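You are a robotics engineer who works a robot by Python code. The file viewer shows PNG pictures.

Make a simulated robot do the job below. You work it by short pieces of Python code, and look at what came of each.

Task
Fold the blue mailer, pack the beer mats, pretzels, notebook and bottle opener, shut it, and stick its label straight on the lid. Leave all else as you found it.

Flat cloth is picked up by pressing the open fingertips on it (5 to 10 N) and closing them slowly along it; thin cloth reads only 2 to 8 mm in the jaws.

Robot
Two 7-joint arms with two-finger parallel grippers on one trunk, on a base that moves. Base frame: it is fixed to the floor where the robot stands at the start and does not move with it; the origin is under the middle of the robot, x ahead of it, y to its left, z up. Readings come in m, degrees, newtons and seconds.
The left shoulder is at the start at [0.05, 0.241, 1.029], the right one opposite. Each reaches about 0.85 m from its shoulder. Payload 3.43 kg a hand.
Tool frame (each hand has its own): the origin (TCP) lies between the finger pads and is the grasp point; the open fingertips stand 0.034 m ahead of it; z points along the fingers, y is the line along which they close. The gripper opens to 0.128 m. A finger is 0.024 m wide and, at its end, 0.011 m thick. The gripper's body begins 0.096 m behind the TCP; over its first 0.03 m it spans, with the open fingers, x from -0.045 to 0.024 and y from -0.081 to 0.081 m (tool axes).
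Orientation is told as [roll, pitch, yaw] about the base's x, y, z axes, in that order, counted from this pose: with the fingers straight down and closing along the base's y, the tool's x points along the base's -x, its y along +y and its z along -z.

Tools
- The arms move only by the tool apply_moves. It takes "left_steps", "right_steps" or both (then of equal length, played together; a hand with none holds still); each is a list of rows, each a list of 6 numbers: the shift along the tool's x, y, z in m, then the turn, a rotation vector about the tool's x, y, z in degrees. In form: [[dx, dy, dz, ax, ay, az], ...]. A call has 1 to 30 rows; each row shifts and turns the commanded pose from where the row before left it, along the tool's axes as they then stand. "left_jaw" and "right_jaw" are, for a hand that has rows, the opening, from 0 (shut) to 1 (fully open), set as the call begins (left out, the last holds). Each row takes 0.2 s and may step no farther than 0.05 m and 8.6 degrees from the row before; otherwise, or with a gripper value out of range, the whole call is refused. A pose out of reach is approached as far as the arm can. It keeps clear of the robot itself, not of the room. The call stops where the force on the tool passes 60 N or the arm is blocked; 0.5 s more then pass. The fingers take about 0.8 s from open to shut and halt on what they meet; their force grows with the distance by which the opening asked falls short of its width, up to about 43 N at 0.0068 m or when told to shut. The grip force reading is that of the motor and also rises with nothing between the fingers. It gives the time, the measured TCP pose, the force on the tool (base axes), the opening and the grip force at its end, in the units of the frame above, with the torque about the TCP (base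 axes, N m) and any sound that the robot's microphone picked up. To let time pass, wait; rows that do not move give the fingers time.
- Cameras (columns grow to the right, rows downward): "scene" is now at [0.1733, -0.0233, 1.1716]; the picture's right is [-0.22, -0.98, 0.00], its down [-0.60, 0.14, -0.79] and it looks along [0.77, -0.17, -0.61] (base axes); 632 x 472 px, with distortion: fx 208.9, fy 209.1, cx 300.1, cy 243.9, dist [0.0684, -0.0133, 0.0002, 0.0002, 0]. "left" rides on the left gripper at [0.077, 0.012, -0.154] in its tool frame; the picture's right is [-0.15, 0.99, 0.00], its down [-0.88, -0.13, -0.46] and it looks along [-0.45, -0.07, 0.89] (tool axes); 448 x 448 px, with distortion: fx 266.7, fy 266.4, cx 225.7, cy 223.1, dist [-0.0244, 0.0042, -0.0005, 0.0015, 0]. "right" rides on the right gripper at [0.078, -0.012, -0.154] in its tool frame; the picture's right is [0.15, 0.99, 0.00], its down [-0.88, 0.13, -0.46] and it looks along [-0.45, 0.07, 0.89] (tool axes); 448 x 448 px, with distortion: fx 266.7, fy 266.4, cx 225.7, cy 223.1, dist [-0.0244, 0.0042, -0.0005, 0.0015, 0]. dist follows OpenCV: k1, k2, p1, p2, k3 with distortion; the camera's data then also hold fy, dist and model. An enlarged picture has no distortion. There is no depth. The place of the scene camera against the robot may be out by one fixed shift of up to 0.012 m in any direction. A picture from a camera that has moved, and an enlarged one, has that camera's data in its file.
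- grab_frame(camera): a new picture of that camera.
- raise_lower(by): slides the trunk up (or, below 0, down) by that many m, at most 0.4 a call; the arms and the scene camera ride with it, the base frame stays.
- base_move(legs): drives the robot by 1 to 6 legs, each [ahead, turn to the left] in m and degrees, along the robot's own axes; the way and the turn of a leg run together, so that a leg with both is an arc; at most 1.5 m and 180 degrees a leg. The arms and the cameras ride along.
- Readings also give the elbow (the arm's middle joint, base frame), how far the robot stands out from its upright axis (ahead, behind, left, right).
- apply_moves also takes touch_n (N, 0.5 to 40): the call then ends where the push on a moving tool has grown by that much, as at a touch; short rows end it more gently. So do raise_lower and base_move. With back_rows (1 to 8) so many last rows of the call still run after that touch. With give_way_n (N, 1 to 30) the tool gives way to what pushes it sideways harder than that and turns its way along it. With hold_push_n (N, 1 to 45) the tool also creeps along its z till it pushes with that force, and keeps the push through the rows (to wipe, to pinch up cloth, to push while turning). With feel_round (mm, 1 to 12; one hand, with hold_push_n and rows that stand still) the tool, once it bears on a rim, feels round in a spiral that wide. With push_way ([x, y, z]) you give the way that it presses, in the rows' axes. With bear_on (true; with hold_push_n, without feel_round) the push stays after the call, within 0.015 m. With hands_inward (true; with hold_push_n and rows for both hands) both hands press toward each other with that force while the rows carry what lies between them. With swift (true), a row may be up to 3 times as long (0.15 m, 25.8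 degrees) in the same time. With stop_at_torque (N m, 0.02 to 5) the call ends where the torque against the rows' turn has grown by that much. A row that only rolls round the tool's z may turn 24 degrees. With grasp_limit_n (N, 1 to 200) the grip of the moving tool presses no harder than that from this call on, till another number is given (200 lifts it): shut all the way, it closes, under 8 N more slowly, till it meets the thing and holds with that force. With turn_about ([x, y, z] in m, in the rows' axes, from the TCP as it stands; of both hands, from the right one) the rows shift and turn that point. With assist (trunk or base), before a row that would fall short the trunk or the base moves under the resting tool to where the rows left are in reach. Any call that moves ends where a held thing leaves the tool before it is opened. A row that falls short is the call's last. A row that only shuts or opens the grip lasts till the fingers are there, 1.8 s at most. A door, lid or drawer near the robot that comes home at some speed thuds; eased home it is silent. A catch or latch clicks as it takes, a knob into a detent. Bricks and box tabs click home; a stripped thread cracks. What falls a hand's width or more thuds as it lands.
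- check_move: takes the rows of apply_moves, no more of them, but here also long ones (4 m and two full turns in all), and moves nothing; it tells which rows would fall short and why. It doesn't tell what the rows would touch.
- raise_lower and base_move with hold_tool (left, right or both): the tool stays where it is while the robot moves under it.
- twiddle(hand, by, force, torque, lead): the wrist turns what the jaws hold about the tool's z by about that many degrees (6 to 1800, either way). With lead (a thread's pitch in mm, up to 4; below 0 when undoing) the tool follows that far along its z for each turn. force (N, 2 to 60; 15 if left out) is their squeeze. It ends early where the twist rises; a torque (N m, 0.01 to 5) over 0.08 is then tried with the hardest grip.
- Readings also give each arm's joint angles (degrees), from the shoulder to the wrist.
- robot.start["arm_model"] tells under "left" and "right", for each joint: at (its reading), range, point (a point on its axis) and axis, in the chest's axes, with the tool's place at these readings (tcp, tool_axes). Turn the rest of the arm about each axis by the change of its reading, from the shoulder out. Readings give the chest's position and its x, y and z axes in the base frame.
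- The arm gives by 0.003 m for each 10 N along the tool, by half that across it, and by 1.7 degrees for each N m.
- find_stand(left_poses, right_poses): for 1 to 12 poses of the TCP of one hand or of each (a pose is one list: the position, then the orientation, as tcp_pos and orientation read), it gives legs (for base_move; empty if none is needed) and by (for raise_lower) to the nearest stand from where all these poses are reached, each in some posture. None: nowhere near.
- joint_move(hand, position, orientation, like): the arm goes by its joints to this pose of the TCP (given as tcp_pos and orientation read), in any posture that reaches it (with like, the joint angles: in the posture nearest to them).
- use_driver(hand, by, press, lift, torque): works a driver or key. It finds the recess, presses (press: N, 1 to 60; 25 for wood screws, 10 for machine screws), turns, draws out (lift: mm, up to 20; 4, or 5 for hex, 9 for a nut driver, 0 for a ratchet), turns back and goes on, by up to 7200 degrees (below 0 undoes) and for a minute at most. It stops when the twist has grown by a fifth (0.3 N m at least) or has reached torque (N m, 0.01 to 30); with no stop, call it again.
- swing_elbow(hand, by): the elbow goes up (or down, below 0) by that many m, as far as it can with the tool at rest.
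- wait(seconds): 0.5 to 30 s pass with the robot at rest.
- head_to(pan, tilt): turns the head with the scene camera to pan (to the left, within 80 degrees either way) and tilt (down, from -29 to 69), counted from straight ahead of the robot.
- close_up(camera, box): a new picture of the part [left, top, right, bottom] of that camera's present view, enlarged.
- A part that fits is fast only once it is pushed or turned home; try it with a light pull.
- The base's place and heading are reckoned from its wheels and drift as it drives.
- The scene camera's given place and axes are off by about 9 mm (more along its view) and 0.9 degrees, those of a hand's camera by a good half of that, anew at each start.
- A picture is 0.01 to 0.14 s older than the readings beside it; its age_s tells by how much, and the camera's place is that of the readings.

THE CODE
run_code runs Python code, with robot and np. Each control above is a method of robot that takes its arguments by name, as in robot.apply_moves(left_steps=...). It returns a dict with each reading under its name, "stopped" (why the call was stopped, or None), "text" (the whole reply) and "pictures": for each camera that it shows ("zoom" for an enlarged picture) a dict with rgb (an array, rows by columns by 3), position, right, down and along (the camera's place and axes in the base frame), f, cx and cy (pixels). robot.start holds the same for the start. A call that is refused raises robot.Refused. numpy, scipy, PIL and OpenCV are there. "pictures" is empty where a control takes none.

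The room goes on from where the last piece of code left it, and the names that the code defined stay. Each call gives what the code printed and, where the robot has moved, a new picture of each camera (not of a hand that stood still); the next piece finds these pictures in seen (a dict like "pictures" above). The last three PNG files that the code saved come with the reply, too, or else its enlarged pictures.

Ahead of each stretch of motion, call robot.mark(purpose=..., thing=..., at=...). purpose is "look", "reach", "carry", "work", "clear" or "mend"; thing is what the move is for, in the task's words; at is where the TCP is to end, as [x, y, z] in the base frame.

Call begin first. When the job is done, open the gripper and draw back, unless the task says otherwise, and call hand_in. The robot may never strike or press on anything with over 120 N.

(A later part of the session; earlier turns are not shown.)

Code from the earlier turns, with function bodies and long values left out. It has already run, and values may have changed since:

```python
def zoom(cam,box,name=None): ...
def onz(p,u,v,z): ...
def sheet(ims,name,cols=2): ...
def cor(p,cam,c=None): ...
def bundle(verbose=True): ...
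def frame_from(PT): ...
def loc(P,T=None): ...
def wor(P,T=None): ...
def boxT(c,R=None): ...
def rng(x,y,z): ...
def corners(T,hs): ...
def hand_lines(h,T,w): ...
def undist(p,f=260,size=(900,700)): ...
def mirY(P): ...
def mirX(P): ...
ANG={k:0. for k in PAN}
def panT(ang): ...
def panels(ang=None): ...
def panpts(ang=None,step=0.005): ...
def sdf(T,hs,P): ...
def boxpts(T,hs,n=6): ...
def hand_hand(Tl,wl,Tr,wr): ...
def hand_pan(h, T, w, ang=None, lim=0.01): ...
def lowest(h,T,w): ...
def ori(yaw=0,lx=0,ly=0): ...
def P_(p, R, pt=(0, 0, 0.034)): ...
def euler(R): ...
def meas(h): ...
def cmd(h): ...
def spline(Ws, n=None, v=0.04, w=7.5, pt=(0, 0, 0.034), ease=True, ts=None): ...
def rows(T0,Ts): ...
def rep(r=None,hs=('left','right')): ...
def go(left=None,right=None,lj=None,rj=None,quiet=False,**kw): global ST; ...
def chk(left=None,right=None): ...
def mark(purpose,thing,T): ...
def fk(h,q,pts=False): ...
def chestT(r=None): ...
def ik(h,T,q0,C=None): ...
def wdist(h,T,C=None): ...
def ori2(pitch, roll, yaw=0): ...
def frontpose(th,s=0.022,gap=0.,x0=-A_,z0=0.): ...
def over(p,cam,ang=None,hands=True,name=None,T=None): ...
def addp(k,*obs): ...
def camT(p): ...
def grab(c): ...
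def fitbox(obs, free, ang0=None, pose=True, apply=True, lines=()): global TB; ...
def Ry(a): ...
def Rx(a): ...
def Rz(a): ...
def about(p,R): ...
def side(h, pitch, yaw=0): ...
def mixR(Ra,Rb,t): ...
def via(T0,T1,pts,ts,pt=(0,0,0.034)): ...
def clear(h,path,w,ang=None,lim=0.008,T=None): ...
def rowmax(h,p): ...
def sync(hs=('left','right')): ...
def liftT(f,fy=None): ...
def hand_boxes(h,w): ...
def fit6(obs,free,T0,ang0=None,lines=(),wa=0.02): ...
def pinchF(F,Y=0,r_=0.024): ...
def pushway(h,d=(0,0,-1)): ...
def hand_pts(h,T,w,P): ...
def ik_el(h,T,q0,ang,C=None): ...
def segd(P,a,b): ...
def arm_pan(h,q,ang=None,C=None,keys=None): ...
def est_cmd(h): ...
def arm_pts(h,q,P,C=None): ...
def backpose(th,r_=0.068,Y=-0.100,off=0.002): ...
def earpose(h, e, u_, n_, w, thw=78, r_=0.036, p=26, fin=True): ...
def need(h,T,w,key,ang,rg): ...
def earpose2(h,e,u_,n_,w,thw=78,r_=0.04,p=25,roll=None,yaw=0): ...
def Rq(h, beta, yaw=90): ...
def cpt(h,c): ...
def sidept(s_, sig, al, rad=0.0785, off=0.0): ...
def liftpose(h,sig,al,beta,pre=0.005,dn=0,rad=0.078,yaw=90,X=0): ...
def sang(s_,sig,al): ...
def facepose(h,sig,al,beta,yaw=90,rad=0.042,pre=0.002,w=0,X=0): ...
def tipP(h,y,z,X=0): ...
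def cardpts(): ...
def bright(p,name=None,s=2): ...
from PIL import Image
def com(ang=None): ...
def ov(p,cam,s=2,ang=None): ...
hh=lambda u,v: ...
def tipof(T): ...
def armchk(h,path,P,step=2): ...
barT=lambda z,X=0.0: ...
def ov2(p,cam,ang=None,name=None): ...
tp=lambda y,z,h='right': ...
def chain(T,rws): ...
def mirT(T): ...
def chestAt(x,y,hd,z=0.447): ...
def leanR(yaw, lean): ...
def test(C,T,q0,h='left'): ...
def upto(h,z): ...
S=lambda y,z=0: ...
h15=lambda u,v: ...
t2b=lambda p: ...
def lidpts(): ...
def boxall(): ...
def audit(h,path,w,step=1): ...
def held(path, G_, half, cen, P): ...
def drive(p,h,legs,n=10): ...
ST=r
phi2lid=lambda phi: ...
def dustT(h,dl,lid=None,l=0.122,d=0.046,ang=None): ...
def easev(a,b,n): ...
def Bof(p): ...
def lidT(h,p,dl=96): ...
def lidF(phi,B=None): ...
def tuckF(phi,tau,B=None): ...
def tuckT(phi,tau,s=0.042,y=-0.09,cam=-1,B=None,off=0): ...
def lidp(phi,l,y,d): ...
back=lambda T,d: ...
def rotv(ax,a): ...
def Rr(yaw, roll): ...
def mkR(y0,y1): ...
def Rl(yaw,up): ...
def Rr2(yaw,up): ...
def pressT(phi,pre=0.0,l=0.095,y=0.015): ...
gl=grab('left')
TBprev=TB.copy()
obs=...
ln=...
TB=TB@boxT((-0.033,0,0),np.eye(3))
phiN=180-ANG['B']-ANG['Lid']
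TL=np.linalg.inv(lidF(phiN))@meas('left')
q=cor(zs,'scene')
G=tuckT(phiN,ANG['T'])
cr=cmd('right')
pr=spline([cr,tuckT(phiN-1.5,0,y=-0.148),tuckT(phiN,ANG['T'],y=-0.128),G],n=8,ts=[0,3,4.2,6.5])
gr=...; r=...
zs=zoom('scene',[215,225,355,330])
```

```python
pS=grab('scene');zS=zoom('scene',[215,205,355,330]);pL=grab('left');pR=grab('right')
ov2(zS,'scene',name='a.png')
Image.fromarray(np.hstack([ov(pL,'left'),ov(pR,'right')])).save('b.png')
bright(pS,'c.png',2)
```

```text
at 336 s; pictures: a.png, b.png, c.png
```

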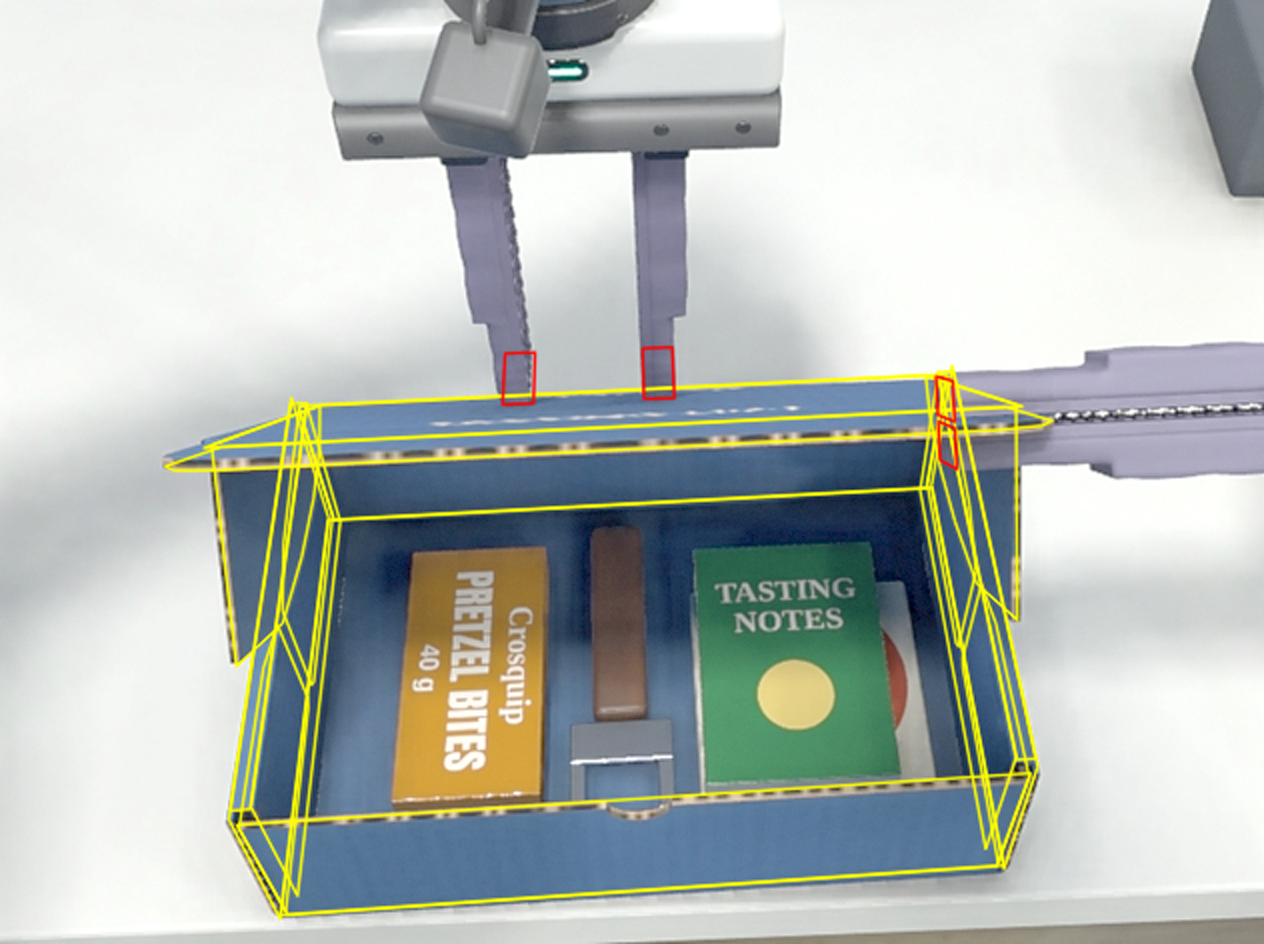

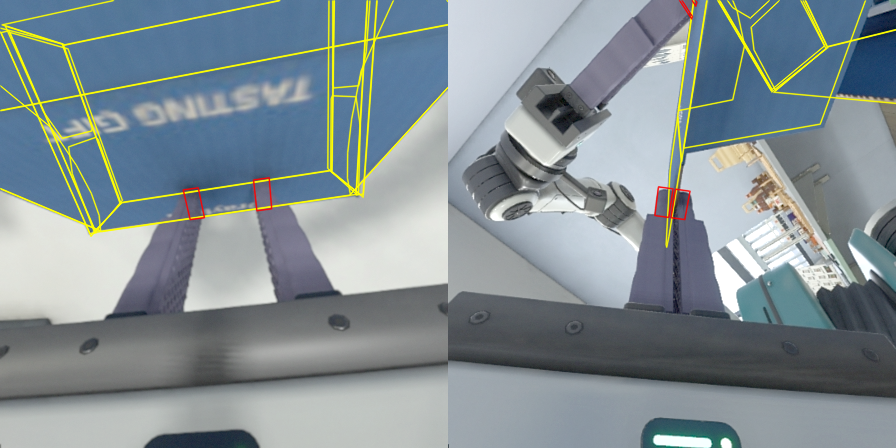

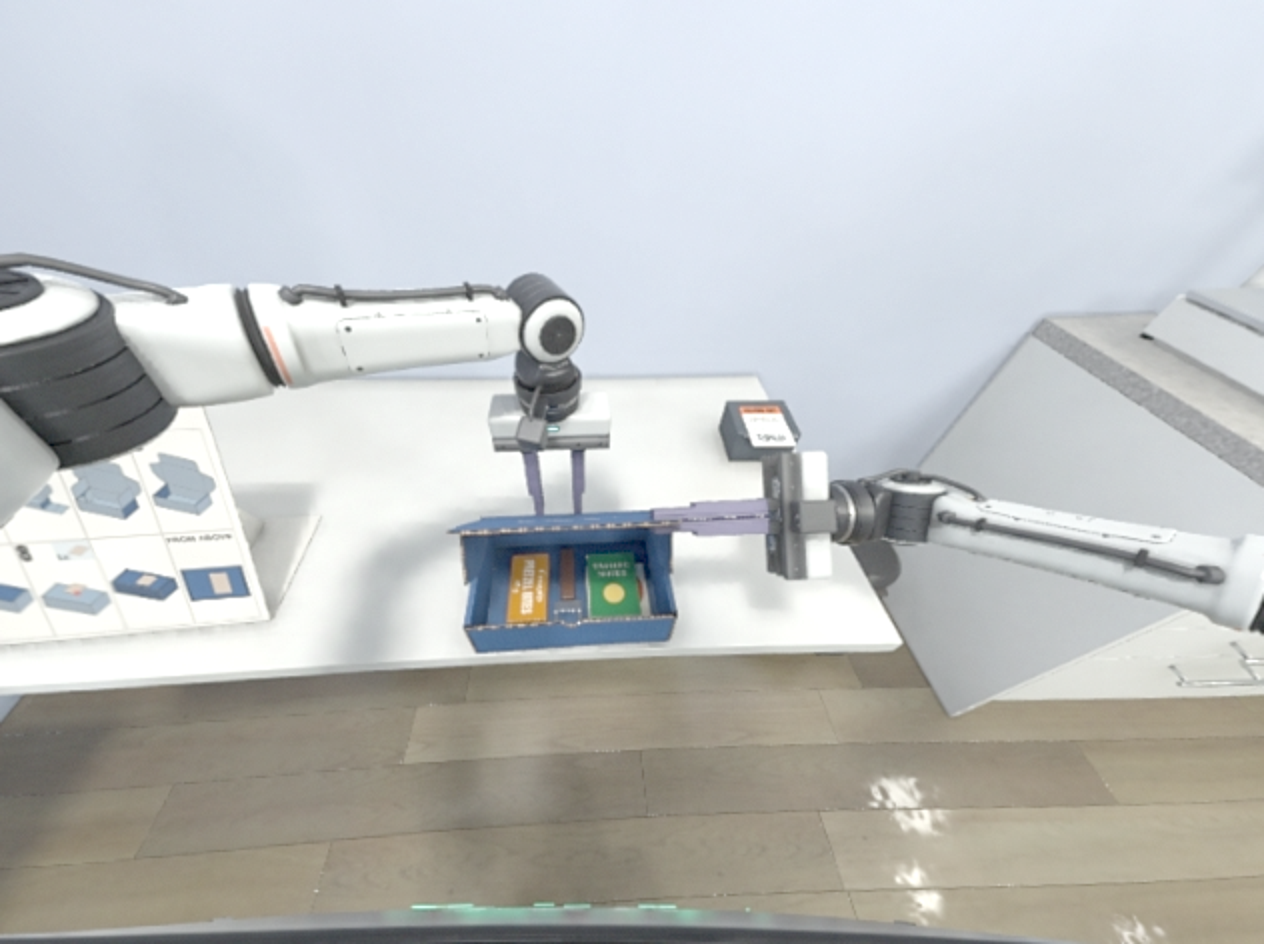

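```python
R0=cmd('right');L0=cmd('left');G=np.linalg.inv(tuckF(phiN,-0.5))@R0
def shX(d):return boxT((d,0,0),np.eye(3))
n=9
u=easev(0,1,n)
pr=[shX(0.035*t)@tuckF(phiN+(38-phiN)*t,-0.5)@G for t in u]
pl=[boxT(np.array([0.035*t,0,0])+lidp(phiN+(38-phiN)*t,0.071,0,-0.00125)-lidp(phiN,0.071,0,-0.00125),np.eye(3))@L0 for t in u]
print(chk(pl,pr))
print(np.round([tipof(T) for T in pr[::4]],4),np.round([tipof(T) for T in pl[::4]],4))
mark('work','lid of the blue mailer',pr[-1])
r=go(pl,pr,touch_n=10)
zS=zoom('scene',[215,205,355,330]);pL=grab('left');pR=grab('right')
TBedge=TB.copy()
if not r['stopped']:
    TB=TB@shX(0.035);phiN=38;ANG['Lid']=180-38-ANG['B']
ov2(zS,'scene',name='a.png')
Image.fromarray(np.hstack([ov(pL,'left'),ov(pR,'right')])).save('b.png')
```

```text
every row is in reach
[[-0.0573 -0.09    0.2336]
 [-0.0515 -0.09    0.2214]
 [-0.0457 -0.09    0.2102]] [[0.0536 0.0111 0.1324]
 [0.0673 0.0111 0.1283]
 [0.0792 0.0111 0.1246]]
left tip [0.0783 0.012  0.1269] eul [ 0.1 -0.4 -0.7] err mm [-1.2  0.8  2.3] F [-1.3  0.2  0. ] w 0.0397 ff 0.2 q [88.1, 10.0, -97.3, 63.7, 91.4, -82.4, 57.7]
right tip [-0.0455 -0.0916  0.2141] eul [ -90.2  -38.3 -179.4] err mm [ 0.5 -1.6  3.8] F [-0.4 -1.5  2.6] w 0.0018 ff 42.8 q [66.4, 51.4, -99.6, 83.1, 3.9, 63.3, 5.0]
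["left joints allow a turn about the tool's z of: [230.0, -110.0]", "right joints allow a turn about the tool's z of: [190.0, -210.0]", 'stops so far: 2, the hardest at 64 N']
at 339 s; pictures: scene, right, left, a.png, b.png
```

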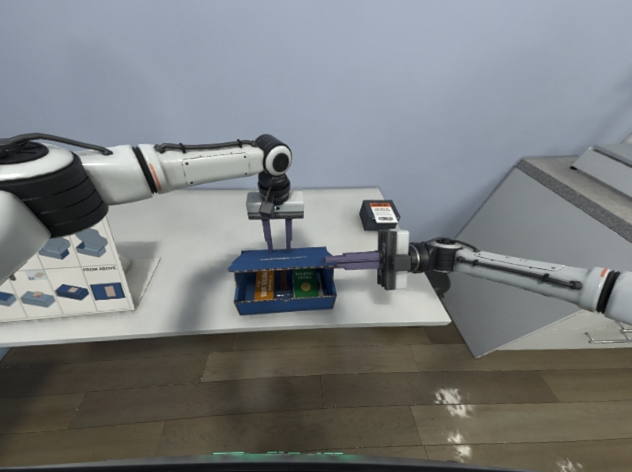

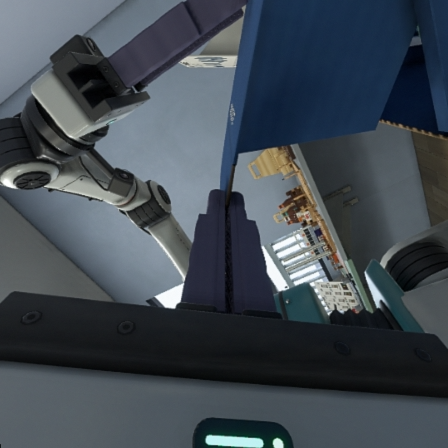

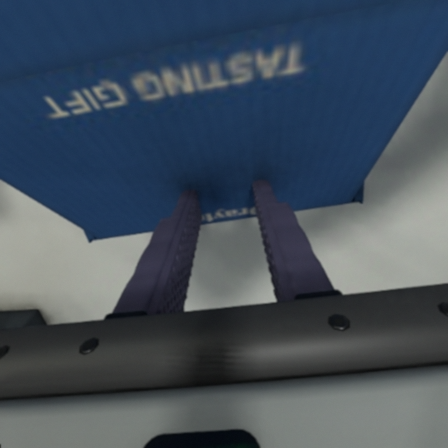

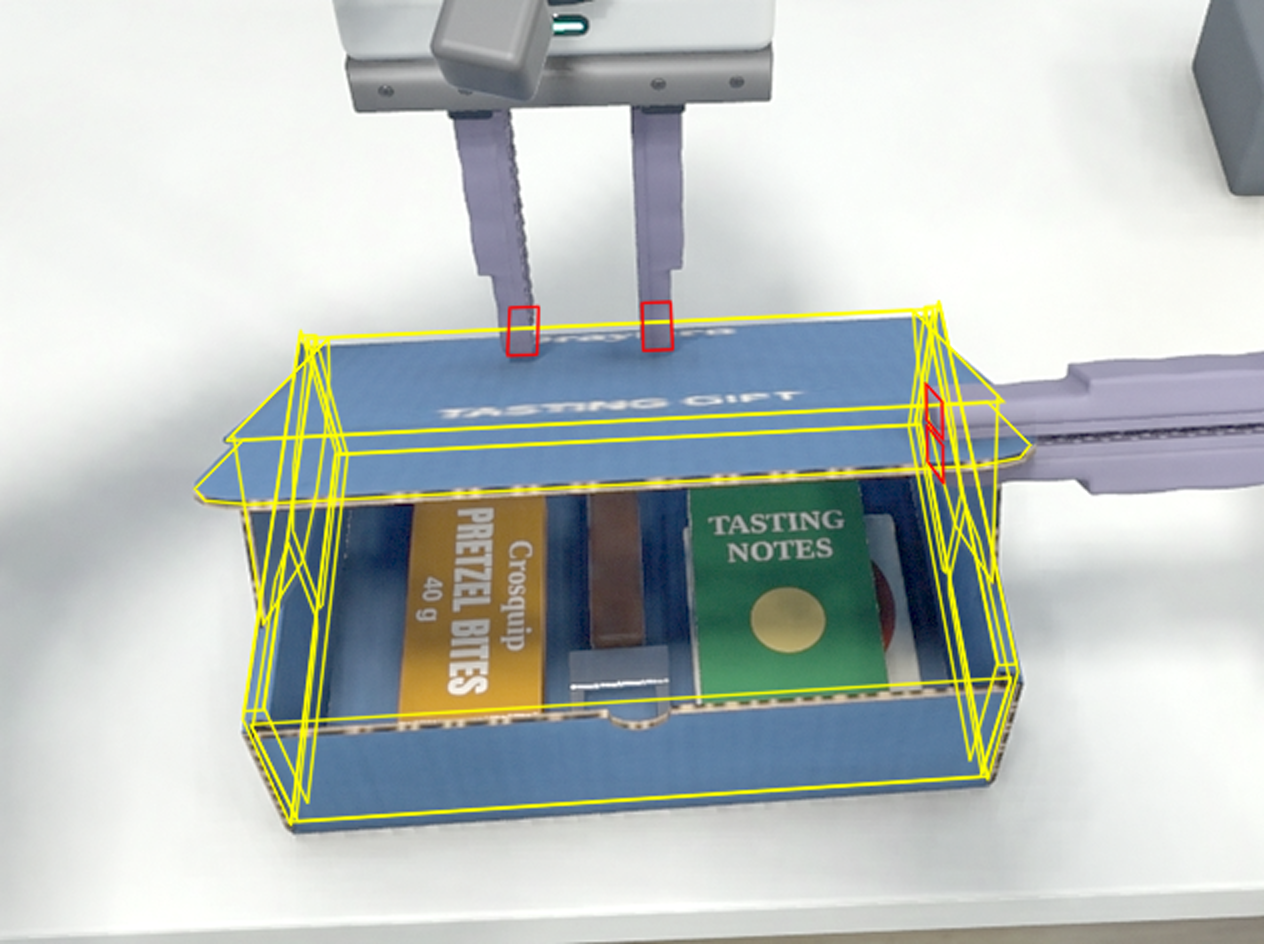

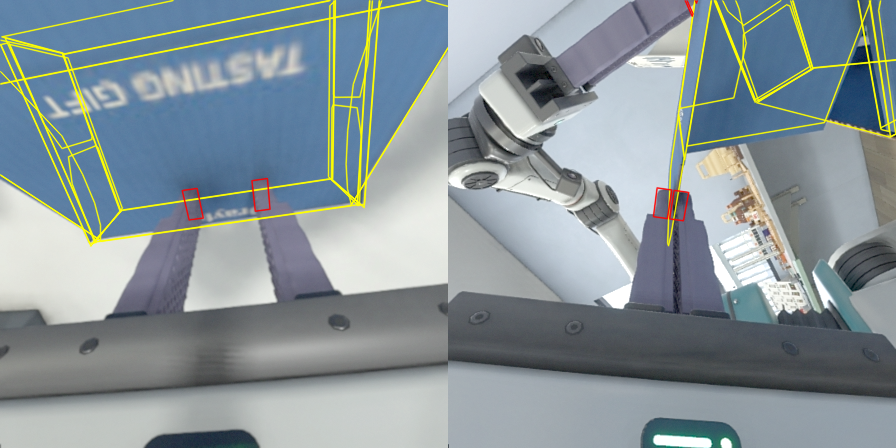

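```python
z1=zoom('scene',[222,255,272,305]);z2=zoom('scene',[300,250,350,300]);z3=zoom('right',[328,20,448,160])
bright(z1,'a.png',1.5);bright(z2,'b.png',1.5);bright(z3,'c.png',1.5)
```

```text
Traceback (most recent call last):
  File "code204", line 2, in <module>
    bright(z1,'a.png',1.5);bright(z2,'b.png',1.5);bright(z3,'c.png',1.5)
    ~~~~~~^^^^^^^^^^^^^^^^
  File "code102", line 13, in bright
    if name:Image.fromarray(im).resize((im.shape[1]*s,im.shape[0]*s),Image.BICUBIC).save(name)
            ~~~~~~~~~~~~~~~~~~~~~~~~~~^^^^^^^^^^^^^^^^^^^^^^^^^^^^^^^^^^^^^^^^^^^^^
TypeError: 'float' object cannot be interpreted as an integer
at 339 s; pictures: 588_zoom.png, 589_zoom.png, 590_zoom.png
```

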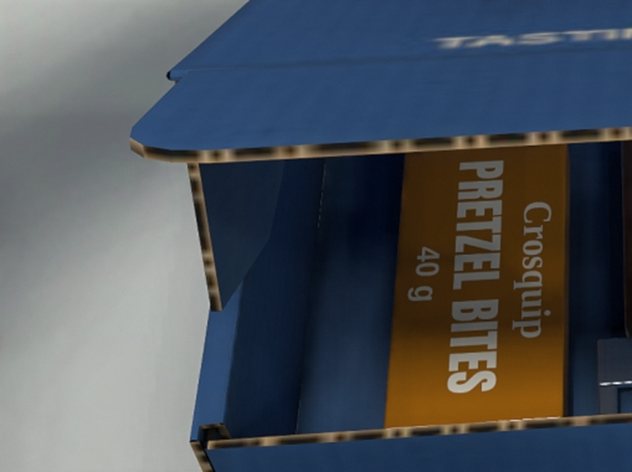

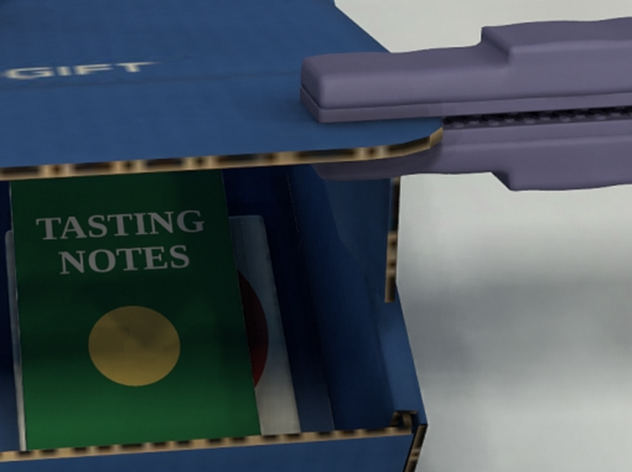

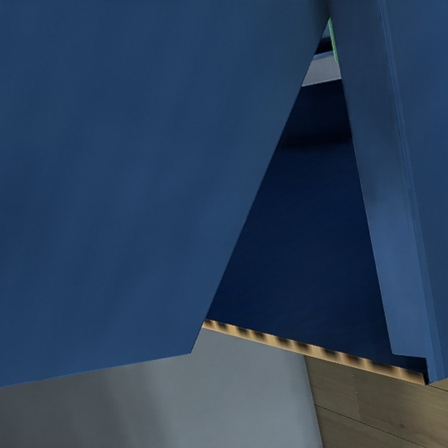

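```python
obs=[('scene',zS,*hh(243,731),'F',(-0.169,0.134,-0.00125)),('scene',zS,*hh(1021,683),'F',(-0.169,-0.134,-0.00125)),('scene',zS,*hh(293,831),'base',(-0.088,0.135,-0.002)),('scene',zS,*hh(993,783),'base',(-0.088,-0.135,-0.002)),
('scene',zS,*hh(223,440),'Lid',(0.337,0.122)),('scene',zS,*hh(1001,403),'Lid',(0.337,-0.122))]
T_,a_=fitbox(obs,['Lid'],apply=False)
print(180-a_['Lid']-ANG['B'])
for tau in (90,95,98,101,104,107):
    ang={**ANG,'Lid':180-31-ANG['B'],'T':tau}
    T=tuckF(31,tau)@G
    print(tau,clear('right',[T],0.002,ang,0.01), np.round(wor((0.411,0,0),tuckF(31,tau)),4),np.round(wor((0.411,0,0),tuckF(25,tau)),4))
print(np.round(G,4))
```

```text
shift [-0.0012 -0.0004  0.0666] {'Lid': np.float64(50.8)} res mm [-0.5  0.2  0.3 -0.2 -2.  -0.3 -0.4  0.2  1.3  0.4  1.2 -0.6]
38.24516502924607
90 {'T': (0.0004, 'tip-', 0), 'DR': (0.0055, 'tip+', 0)} [-0.0976  0.      0.1037] [-0.0991  0.      0.0844]
95 {'T': (0.0005, 'tip-', 0), 'DR': (0.0028, 'tip+', 0)} [-0.0919  0.      0.1006] [-0.0931  0.      0.0819]
98 {'T': (0.0005, 'tip-', 0), 'DR': (0.0012, 'tip+', 0)} [-0.0884  0.      0.099 ] [-0.0894  0.      0.0807]
101 {'T': (0.0006, 'tip-', 0), 'DR': (-0.0005, 'tip+', 0)} [-0.0848  0.      0.0975] [-0.0857  0.      0.0797]
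104 {'T': (0.0006, 'tip-', 0), 'DR': (-0.0022, 'tip+', 0)} [-0.0811  0.      0.0963] [-0.0819  0.      0.0788]
107 {'T': (0.0007, 'tip-', 0), 'DR': (-0.0038, 'tip+', 0)} [-0.0774  0.      0.0953] [-0.0781  0.      0.0782]
[[-1.     0.    -0.     0.379]
 [-0.    -0.     1.    -0.124]
 [ 0.     1.     0.     0.   ]
 [ 0.     0.     0.     1.   ]]
at 339 s; pictures: none, as the robot has not moved
```

```python
L0=cmd('left')
n=16
u=easev(0,1,n)
pr=[tuckF(38+(32-38)*t,-0.5+100.5*t)@G for t in u]
pl=[boxT(lidp(38+(32-38)*t,0.071,0,-0.00125)-lidp(38,0.071,0,-0.00125),np.eye(3))@L0 for t in u]
print(chk(pl,pr))
mark('work','tuck flap of the blue mailer',pr[-1])
r=go(pl,pr,touch_n=12)
print(r.get('right_wrist_torque'),[k for k in r if 'torque' in k])
zS=zoom('scene',[215,205,355,330]);pL=grab('left');pR=grab('right')
if not r['stopped']:
    phiN=32;ANG['Lid']=180-32-ANG['B'];ANG['T']=100
ov2(zS,'scene',name='a.png')
Image.fromarray(np.hstack([ov(pL,'left'),ov(pR,'right')])).save('b.png')
```

```text
every row is in reach
left tip [0.0387 0.0119 0.1212] eul [ 0.1 -0.4 -0.7] err mm [-1.4  0.7  2.6] F [0.5 0.1 0.3] w 0.0397 ff 0.2 q [87.4, 10.5, -97.5, 65.0, 90.7, -81.7, 58.7]
right tip [-0.0728 -0.0909  0.1301] eul [ -89.2   67.6 -179.5] err mm [ 0.7 -0.9 -0.4] F [-0.7  1.3  0. ] w 0.0018 ff 43.0 q [45.5, 42.0, -76.8, 66.6, -13.4, 70.2, -97.9]
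["left joints allow a turn about the tool's z of: [230.0, -110.0]", "right joints allow a turn about the tool's z of: [300.0, -90.0]", 'stops so far: 2, the hardest at 64 N']
None []
at 343 s; pictures: scene, right, left, a.png, b.png
```

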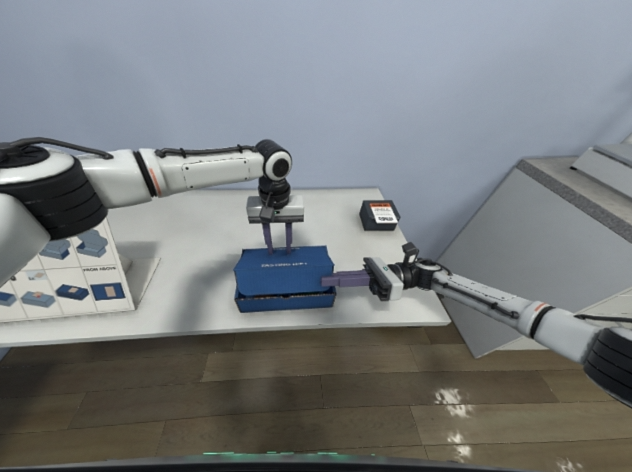

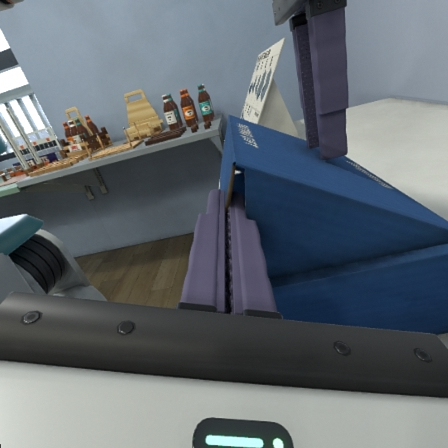

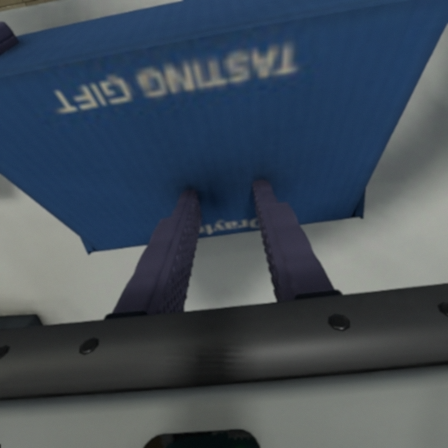

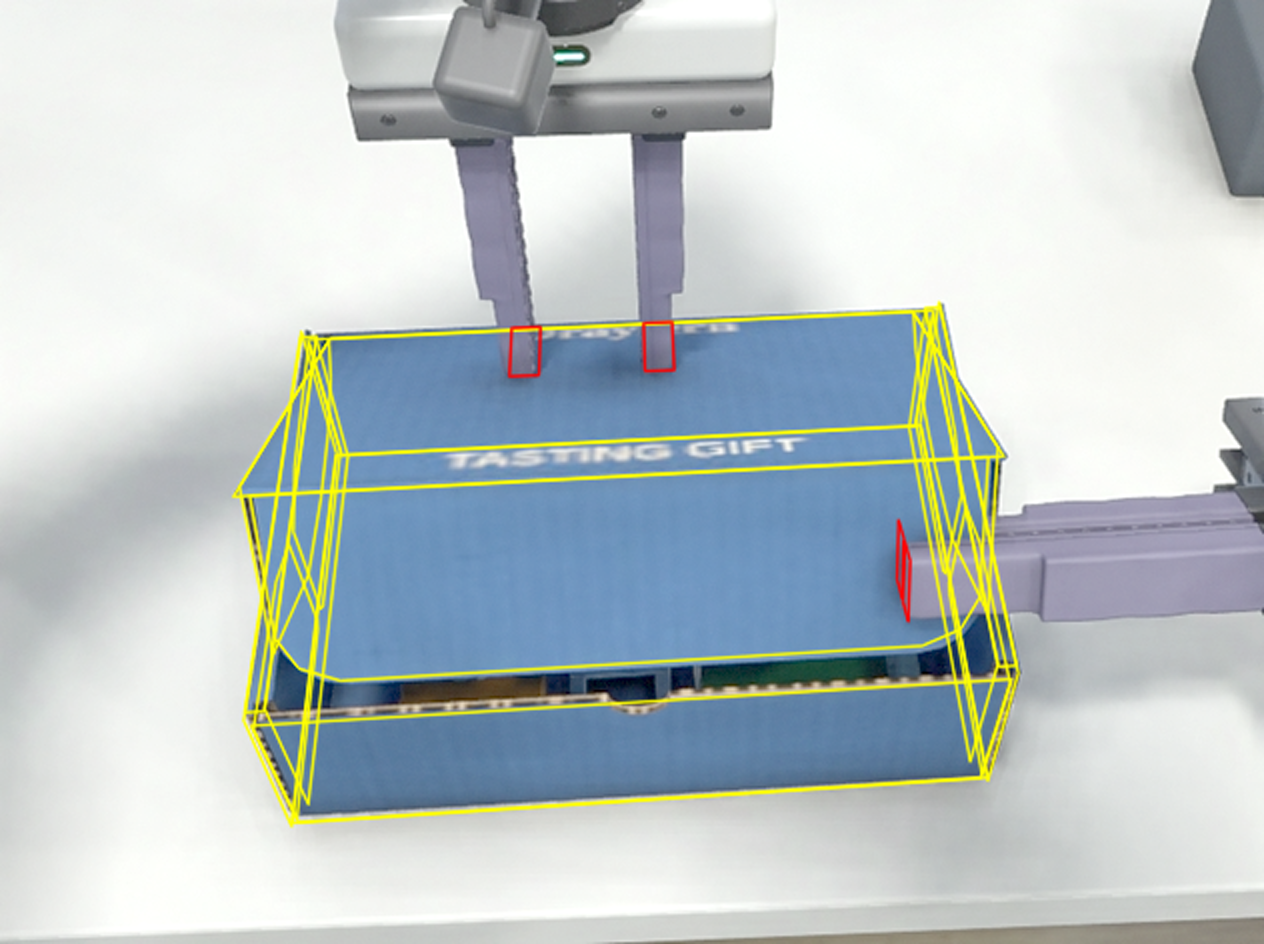

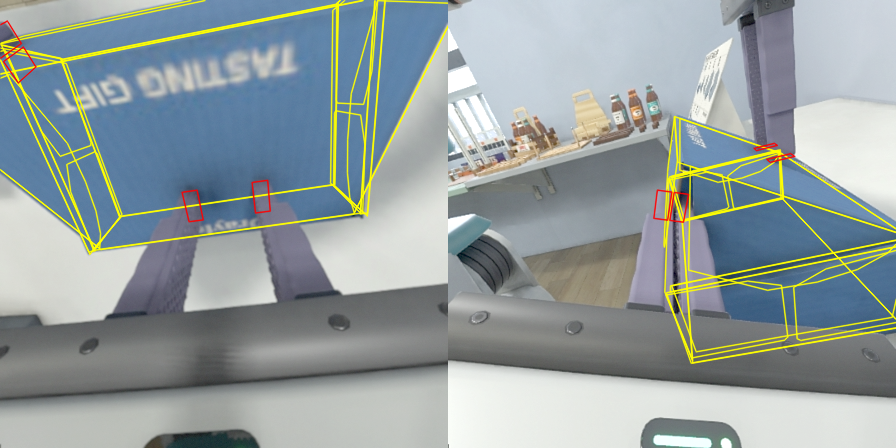

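```python
z1=zoom('scene',[225,265,285,318]);z2=zoom('scene',[290,258,350,312]);z3=zoom('right',[200,100,300,230])
bright(z1,'a.png',2);bright(z2,'b.png',2);bright(z3,'c.png',2)
print([ (k,v) for k,v in ST.items() if 'orque' in k or 'twist' in k]);print(ST['text'])
```

```text
[]
time_s: 343.0
left_tcp_pos: [0.7866, -0.4374, 0.9378]
left_orientation: [0.1, -0.4, 14.6]
left_wrist_force: [0.5, 0.2, 0.3]
left_moment: [0.02, -0.03, 0.02]
left_gripper_width: 0.0397
left_finger_force: 0.2
left_joint angles: [87.4, 10.5, -97.5, 65.0, 90.7, -81.7, 58.7]
left_elbow: [0.5588, -0.2462, 1.216]
right_tcp_pos: [0.7152, -0.5987, 0.9129]
right_orientation: [-89.2, 67.6, -164.2]
right_wrist_force: [-1.0, 1.1, 0.0]
right_moment: [-0.38, 0.24, 0.02]
right_gripper_width: 0.0018
right_finger_force: 43.0
right_joint angles: [45.5, 42.0, -76.8, 66.6, -13.4, 70.2, -97.9]
right_elbow: [0.5613, -0.9693, 1.0636]
left joints allow a turn about the tool's z of: [230.0, -110.0]
right joints allow a turn about the tool's z of: [300.0, -90.0]
trunk travel left (down, up): [-0.403, -0.002]
robot x, y, heading: [0.2574, -0.5859, 10.8]
stands out: [0.594, 0.28, 0.345, 0.498]
chest position: [0.2583, -0.5856, 1.2324]
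chest axes: [[0.983, 0.1838, -0.0001], [-0.1838, 0.983, -0.0001], [0.0001, 0.0001, 1.0]]
head pan, tilt: [0.0, 48.0]
stops so far: 2, the hardest at 64 N
at 343 s; pictures: a.png, b.png, c.png
```

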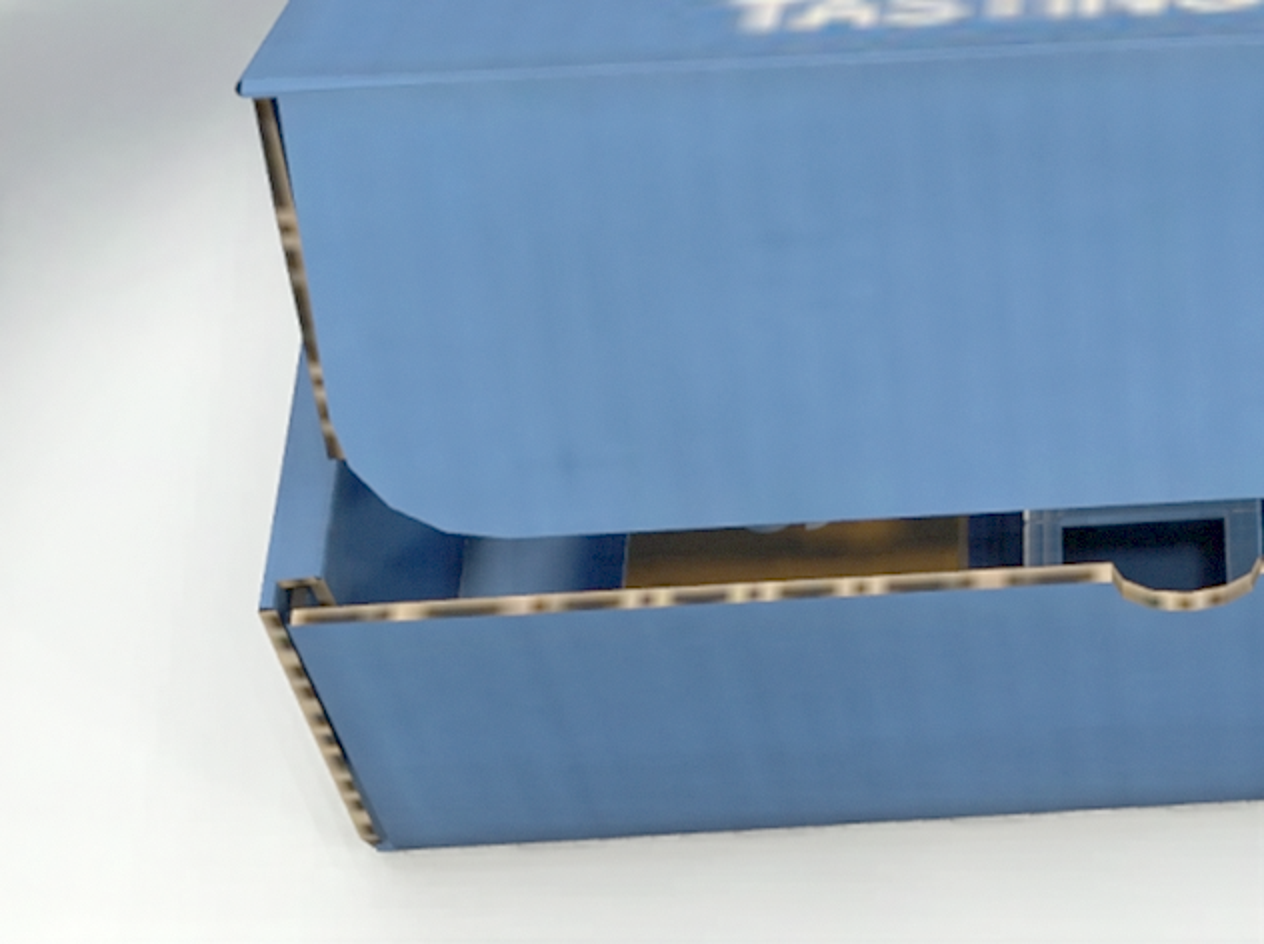

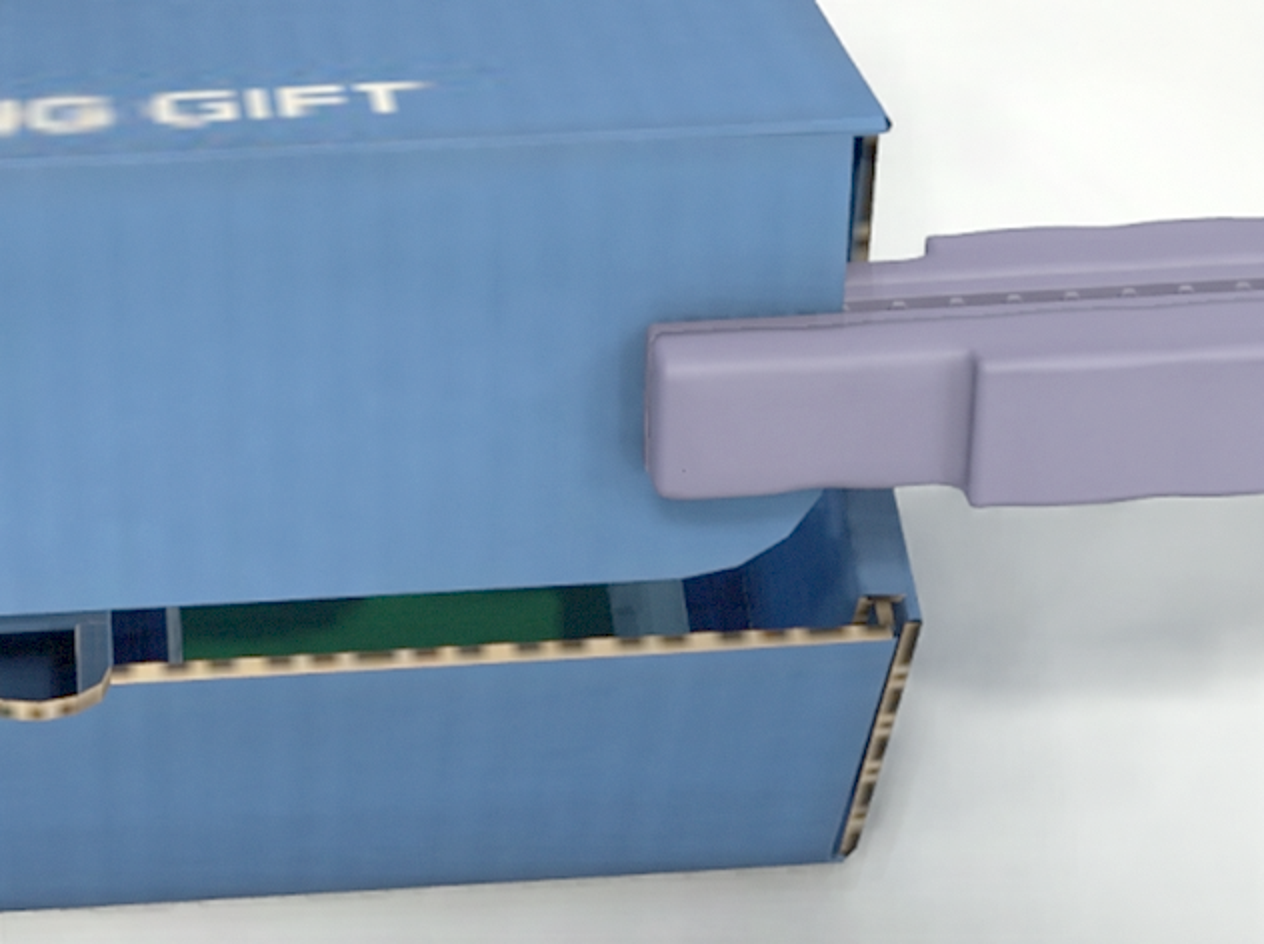

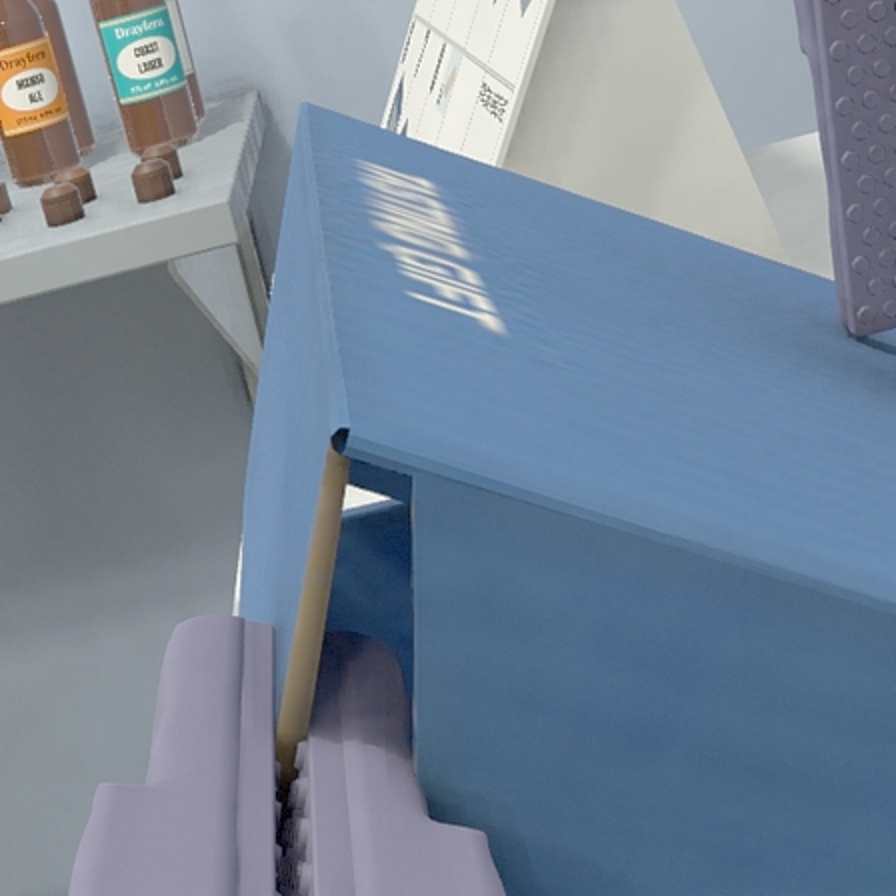

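```python
d=-0.00125
obs=[('scene',z1,*hh(240,88),'Lid',(0.338,0.123,d)),('scene',z2,*hh(889,123),'Lid',(0.338,-0.123,d)),
('scene',z1,*hh(293,624),'F',(-0.169,0.131,d)),('scene',z2,*hh(892,638),'F',(-0.169,-0.131,d)),
('scene',z1,*hh(383,849),'base',(-0.088,0.132,-0.002)),('scene',z2,*hh(835,860),'base',(-0.088,-0.132,-0.002)),
('right',z3,*hh(303,103),'Lid',(0.338,0.123,d)),('right',z3,*hh(345,430),'Lid',(0.338,-0.123,d)),
('scene',zS,*hh(303,332),'B',(0.169,0.131,d)),('scene',zS,*hh(942,305),'B',(0.169,-0.131,d))]
lines=[('scene',z1,*hh(520,538),'T',(0.411,0.1,d),(0.411,-0.1,d)),('scene',z1,*hh(1200,499),'T',(0.411,0.1,d),(0.411,-0.1,d)),('scene',z2,*hh(640,581),'T',(0.411,0.1,d),(0.411,-0.1,d)),
('right',z3,*hh(324,460),'T',(0.34,-0.117,d),(0.39,-0.117,d)),('right',z3,*hh(279,735),'T',(0.34,-0.117,d),(0.39,-0.117,d))]
T_,a_=fitbox(obs,['Lid','T','F','B'],apply=False,lines=lines)
print('phi',180-a_['Lid']-a_['B'])
Ts=panT(a_)
tip=wor((0.411,0,d),Ts['T']);hg=wor((0.168,0,0),Ts['B']);wl=wor((-0.169,0,-d),Ts['F'])
print(tip,hg,wl,np.linalg.norm(tip-hg),np.linalg.norm(wl-hg))
Tm=meas('right');print(np.round(Tm,3))
```

```text
shift [ 0.0039 -0.0011 -0.2402] {'Lid': np.float64(58.0), 'T': np.float64(96.4), 'F': np.float64(87.0), 'B': np.float64(90.9)} res mm [-1.  -1.   0.2 -1.4 -2.2  0.2  1.6 -0.6  0.6  0.2 -0.1 -0.2 -1.2  2.  -1.5  0.5  3.9 -2.1 -2.9 -2.  -0.2 -0.1 -0.5  0.9  1.9]
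phi 31.092154841787575
[-0.0913  0.      0.1018] [0.0854 0.     0.0813] [-0.0898  0.      0.0823] 0.1779203693627263 0.17522025596791993
[[ 0.381  0.925  0.004 -0.073]
 [ 0.003 -0.006  1.    -0.125]
 [ 0.925 -0.381 -0.005  0.13 ]
 [ 0.     0.     0.     1.   ]]
at 343 s; pictures: none, as the robot has not moved
```

```python
TB=TB@shX(0.003)
L0=cmd('left');R0=cmd('right')
G2=np.linalg.inv(tuckF(31.5,99.5))@R0;print(np.round(G2,4))
n=6
u=easev(0,1,n)
pr=[shX(0.003*t)@tuckF(31.5+(26.3-31.5)*t,99.5+4*t)@G2 for t in u]
pl=[boxT(np.array([0.003*t,0,-0.002*min(1,2*t)])+lidp(31.5+(26.3-31.5)*t,0.071,0,-0.00125)-lidp(31.5,0.071,0,-0.00125),np.eye(3))@L0 for t in u]
print(chk(pl,pr))
mark('work','tuck flap of the blue mailer',pr[-1])
r=go(pl,pr,touch_n=12)
print(np.array(r['right_moment'])@TB[:3,:3])
zS=zoom('scene',[215,205,355,330])
z1=zoom('scene',[225,265,285,318]);z2=zoom('scene',[290,258,350,312]);z3=zoom('right',[200,100,300,230])
bright(z1,'a.png',2);bright(z2,'b.png',2);bright(z3,'c.png',2)
```

```text
[[-1.      0.      0.      0.3787]
 [-0.     -0.      1.     -0.124 ]
 [ 0.      1.      0.     -0.0025]
 [ 0.      0.      0.      1.    ]]
every row is in reach
left tip [0.0363 0.0121 0.115 ] eul [ 0.  -0.4 -0.7] err mm [-0.6  0.9  4. ] F [ 0.8 -0.   2.5] w 0.0397 ff 0.1 q [86.8, 10.4, -97.6, 64.7, 90.3, -81.1, 58.6]
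right tip [-0.0769 -0.0911  0.1139] eul [ -88.4   76.1 -177.9] err mm [-1.8 -1.1 -0.7] F [-1.5 -1.3  0.2] w 0.0018 ff 43.2 q [43.9, 39.4, -75.1, 61.9, -15.5, 73.1, -107.1]
["left joints allow a turn about the tool's z of: [230.0, -110.0]", "right joints allow a turn about the tool's z of: [310.0, -70.0]", 'stops so far: 2, the hardest at 64 N']
[-0.1908  0.5913  0.18  ]
at 345 s; pictures: scene, right, left, a.png, b.png, c.png
```

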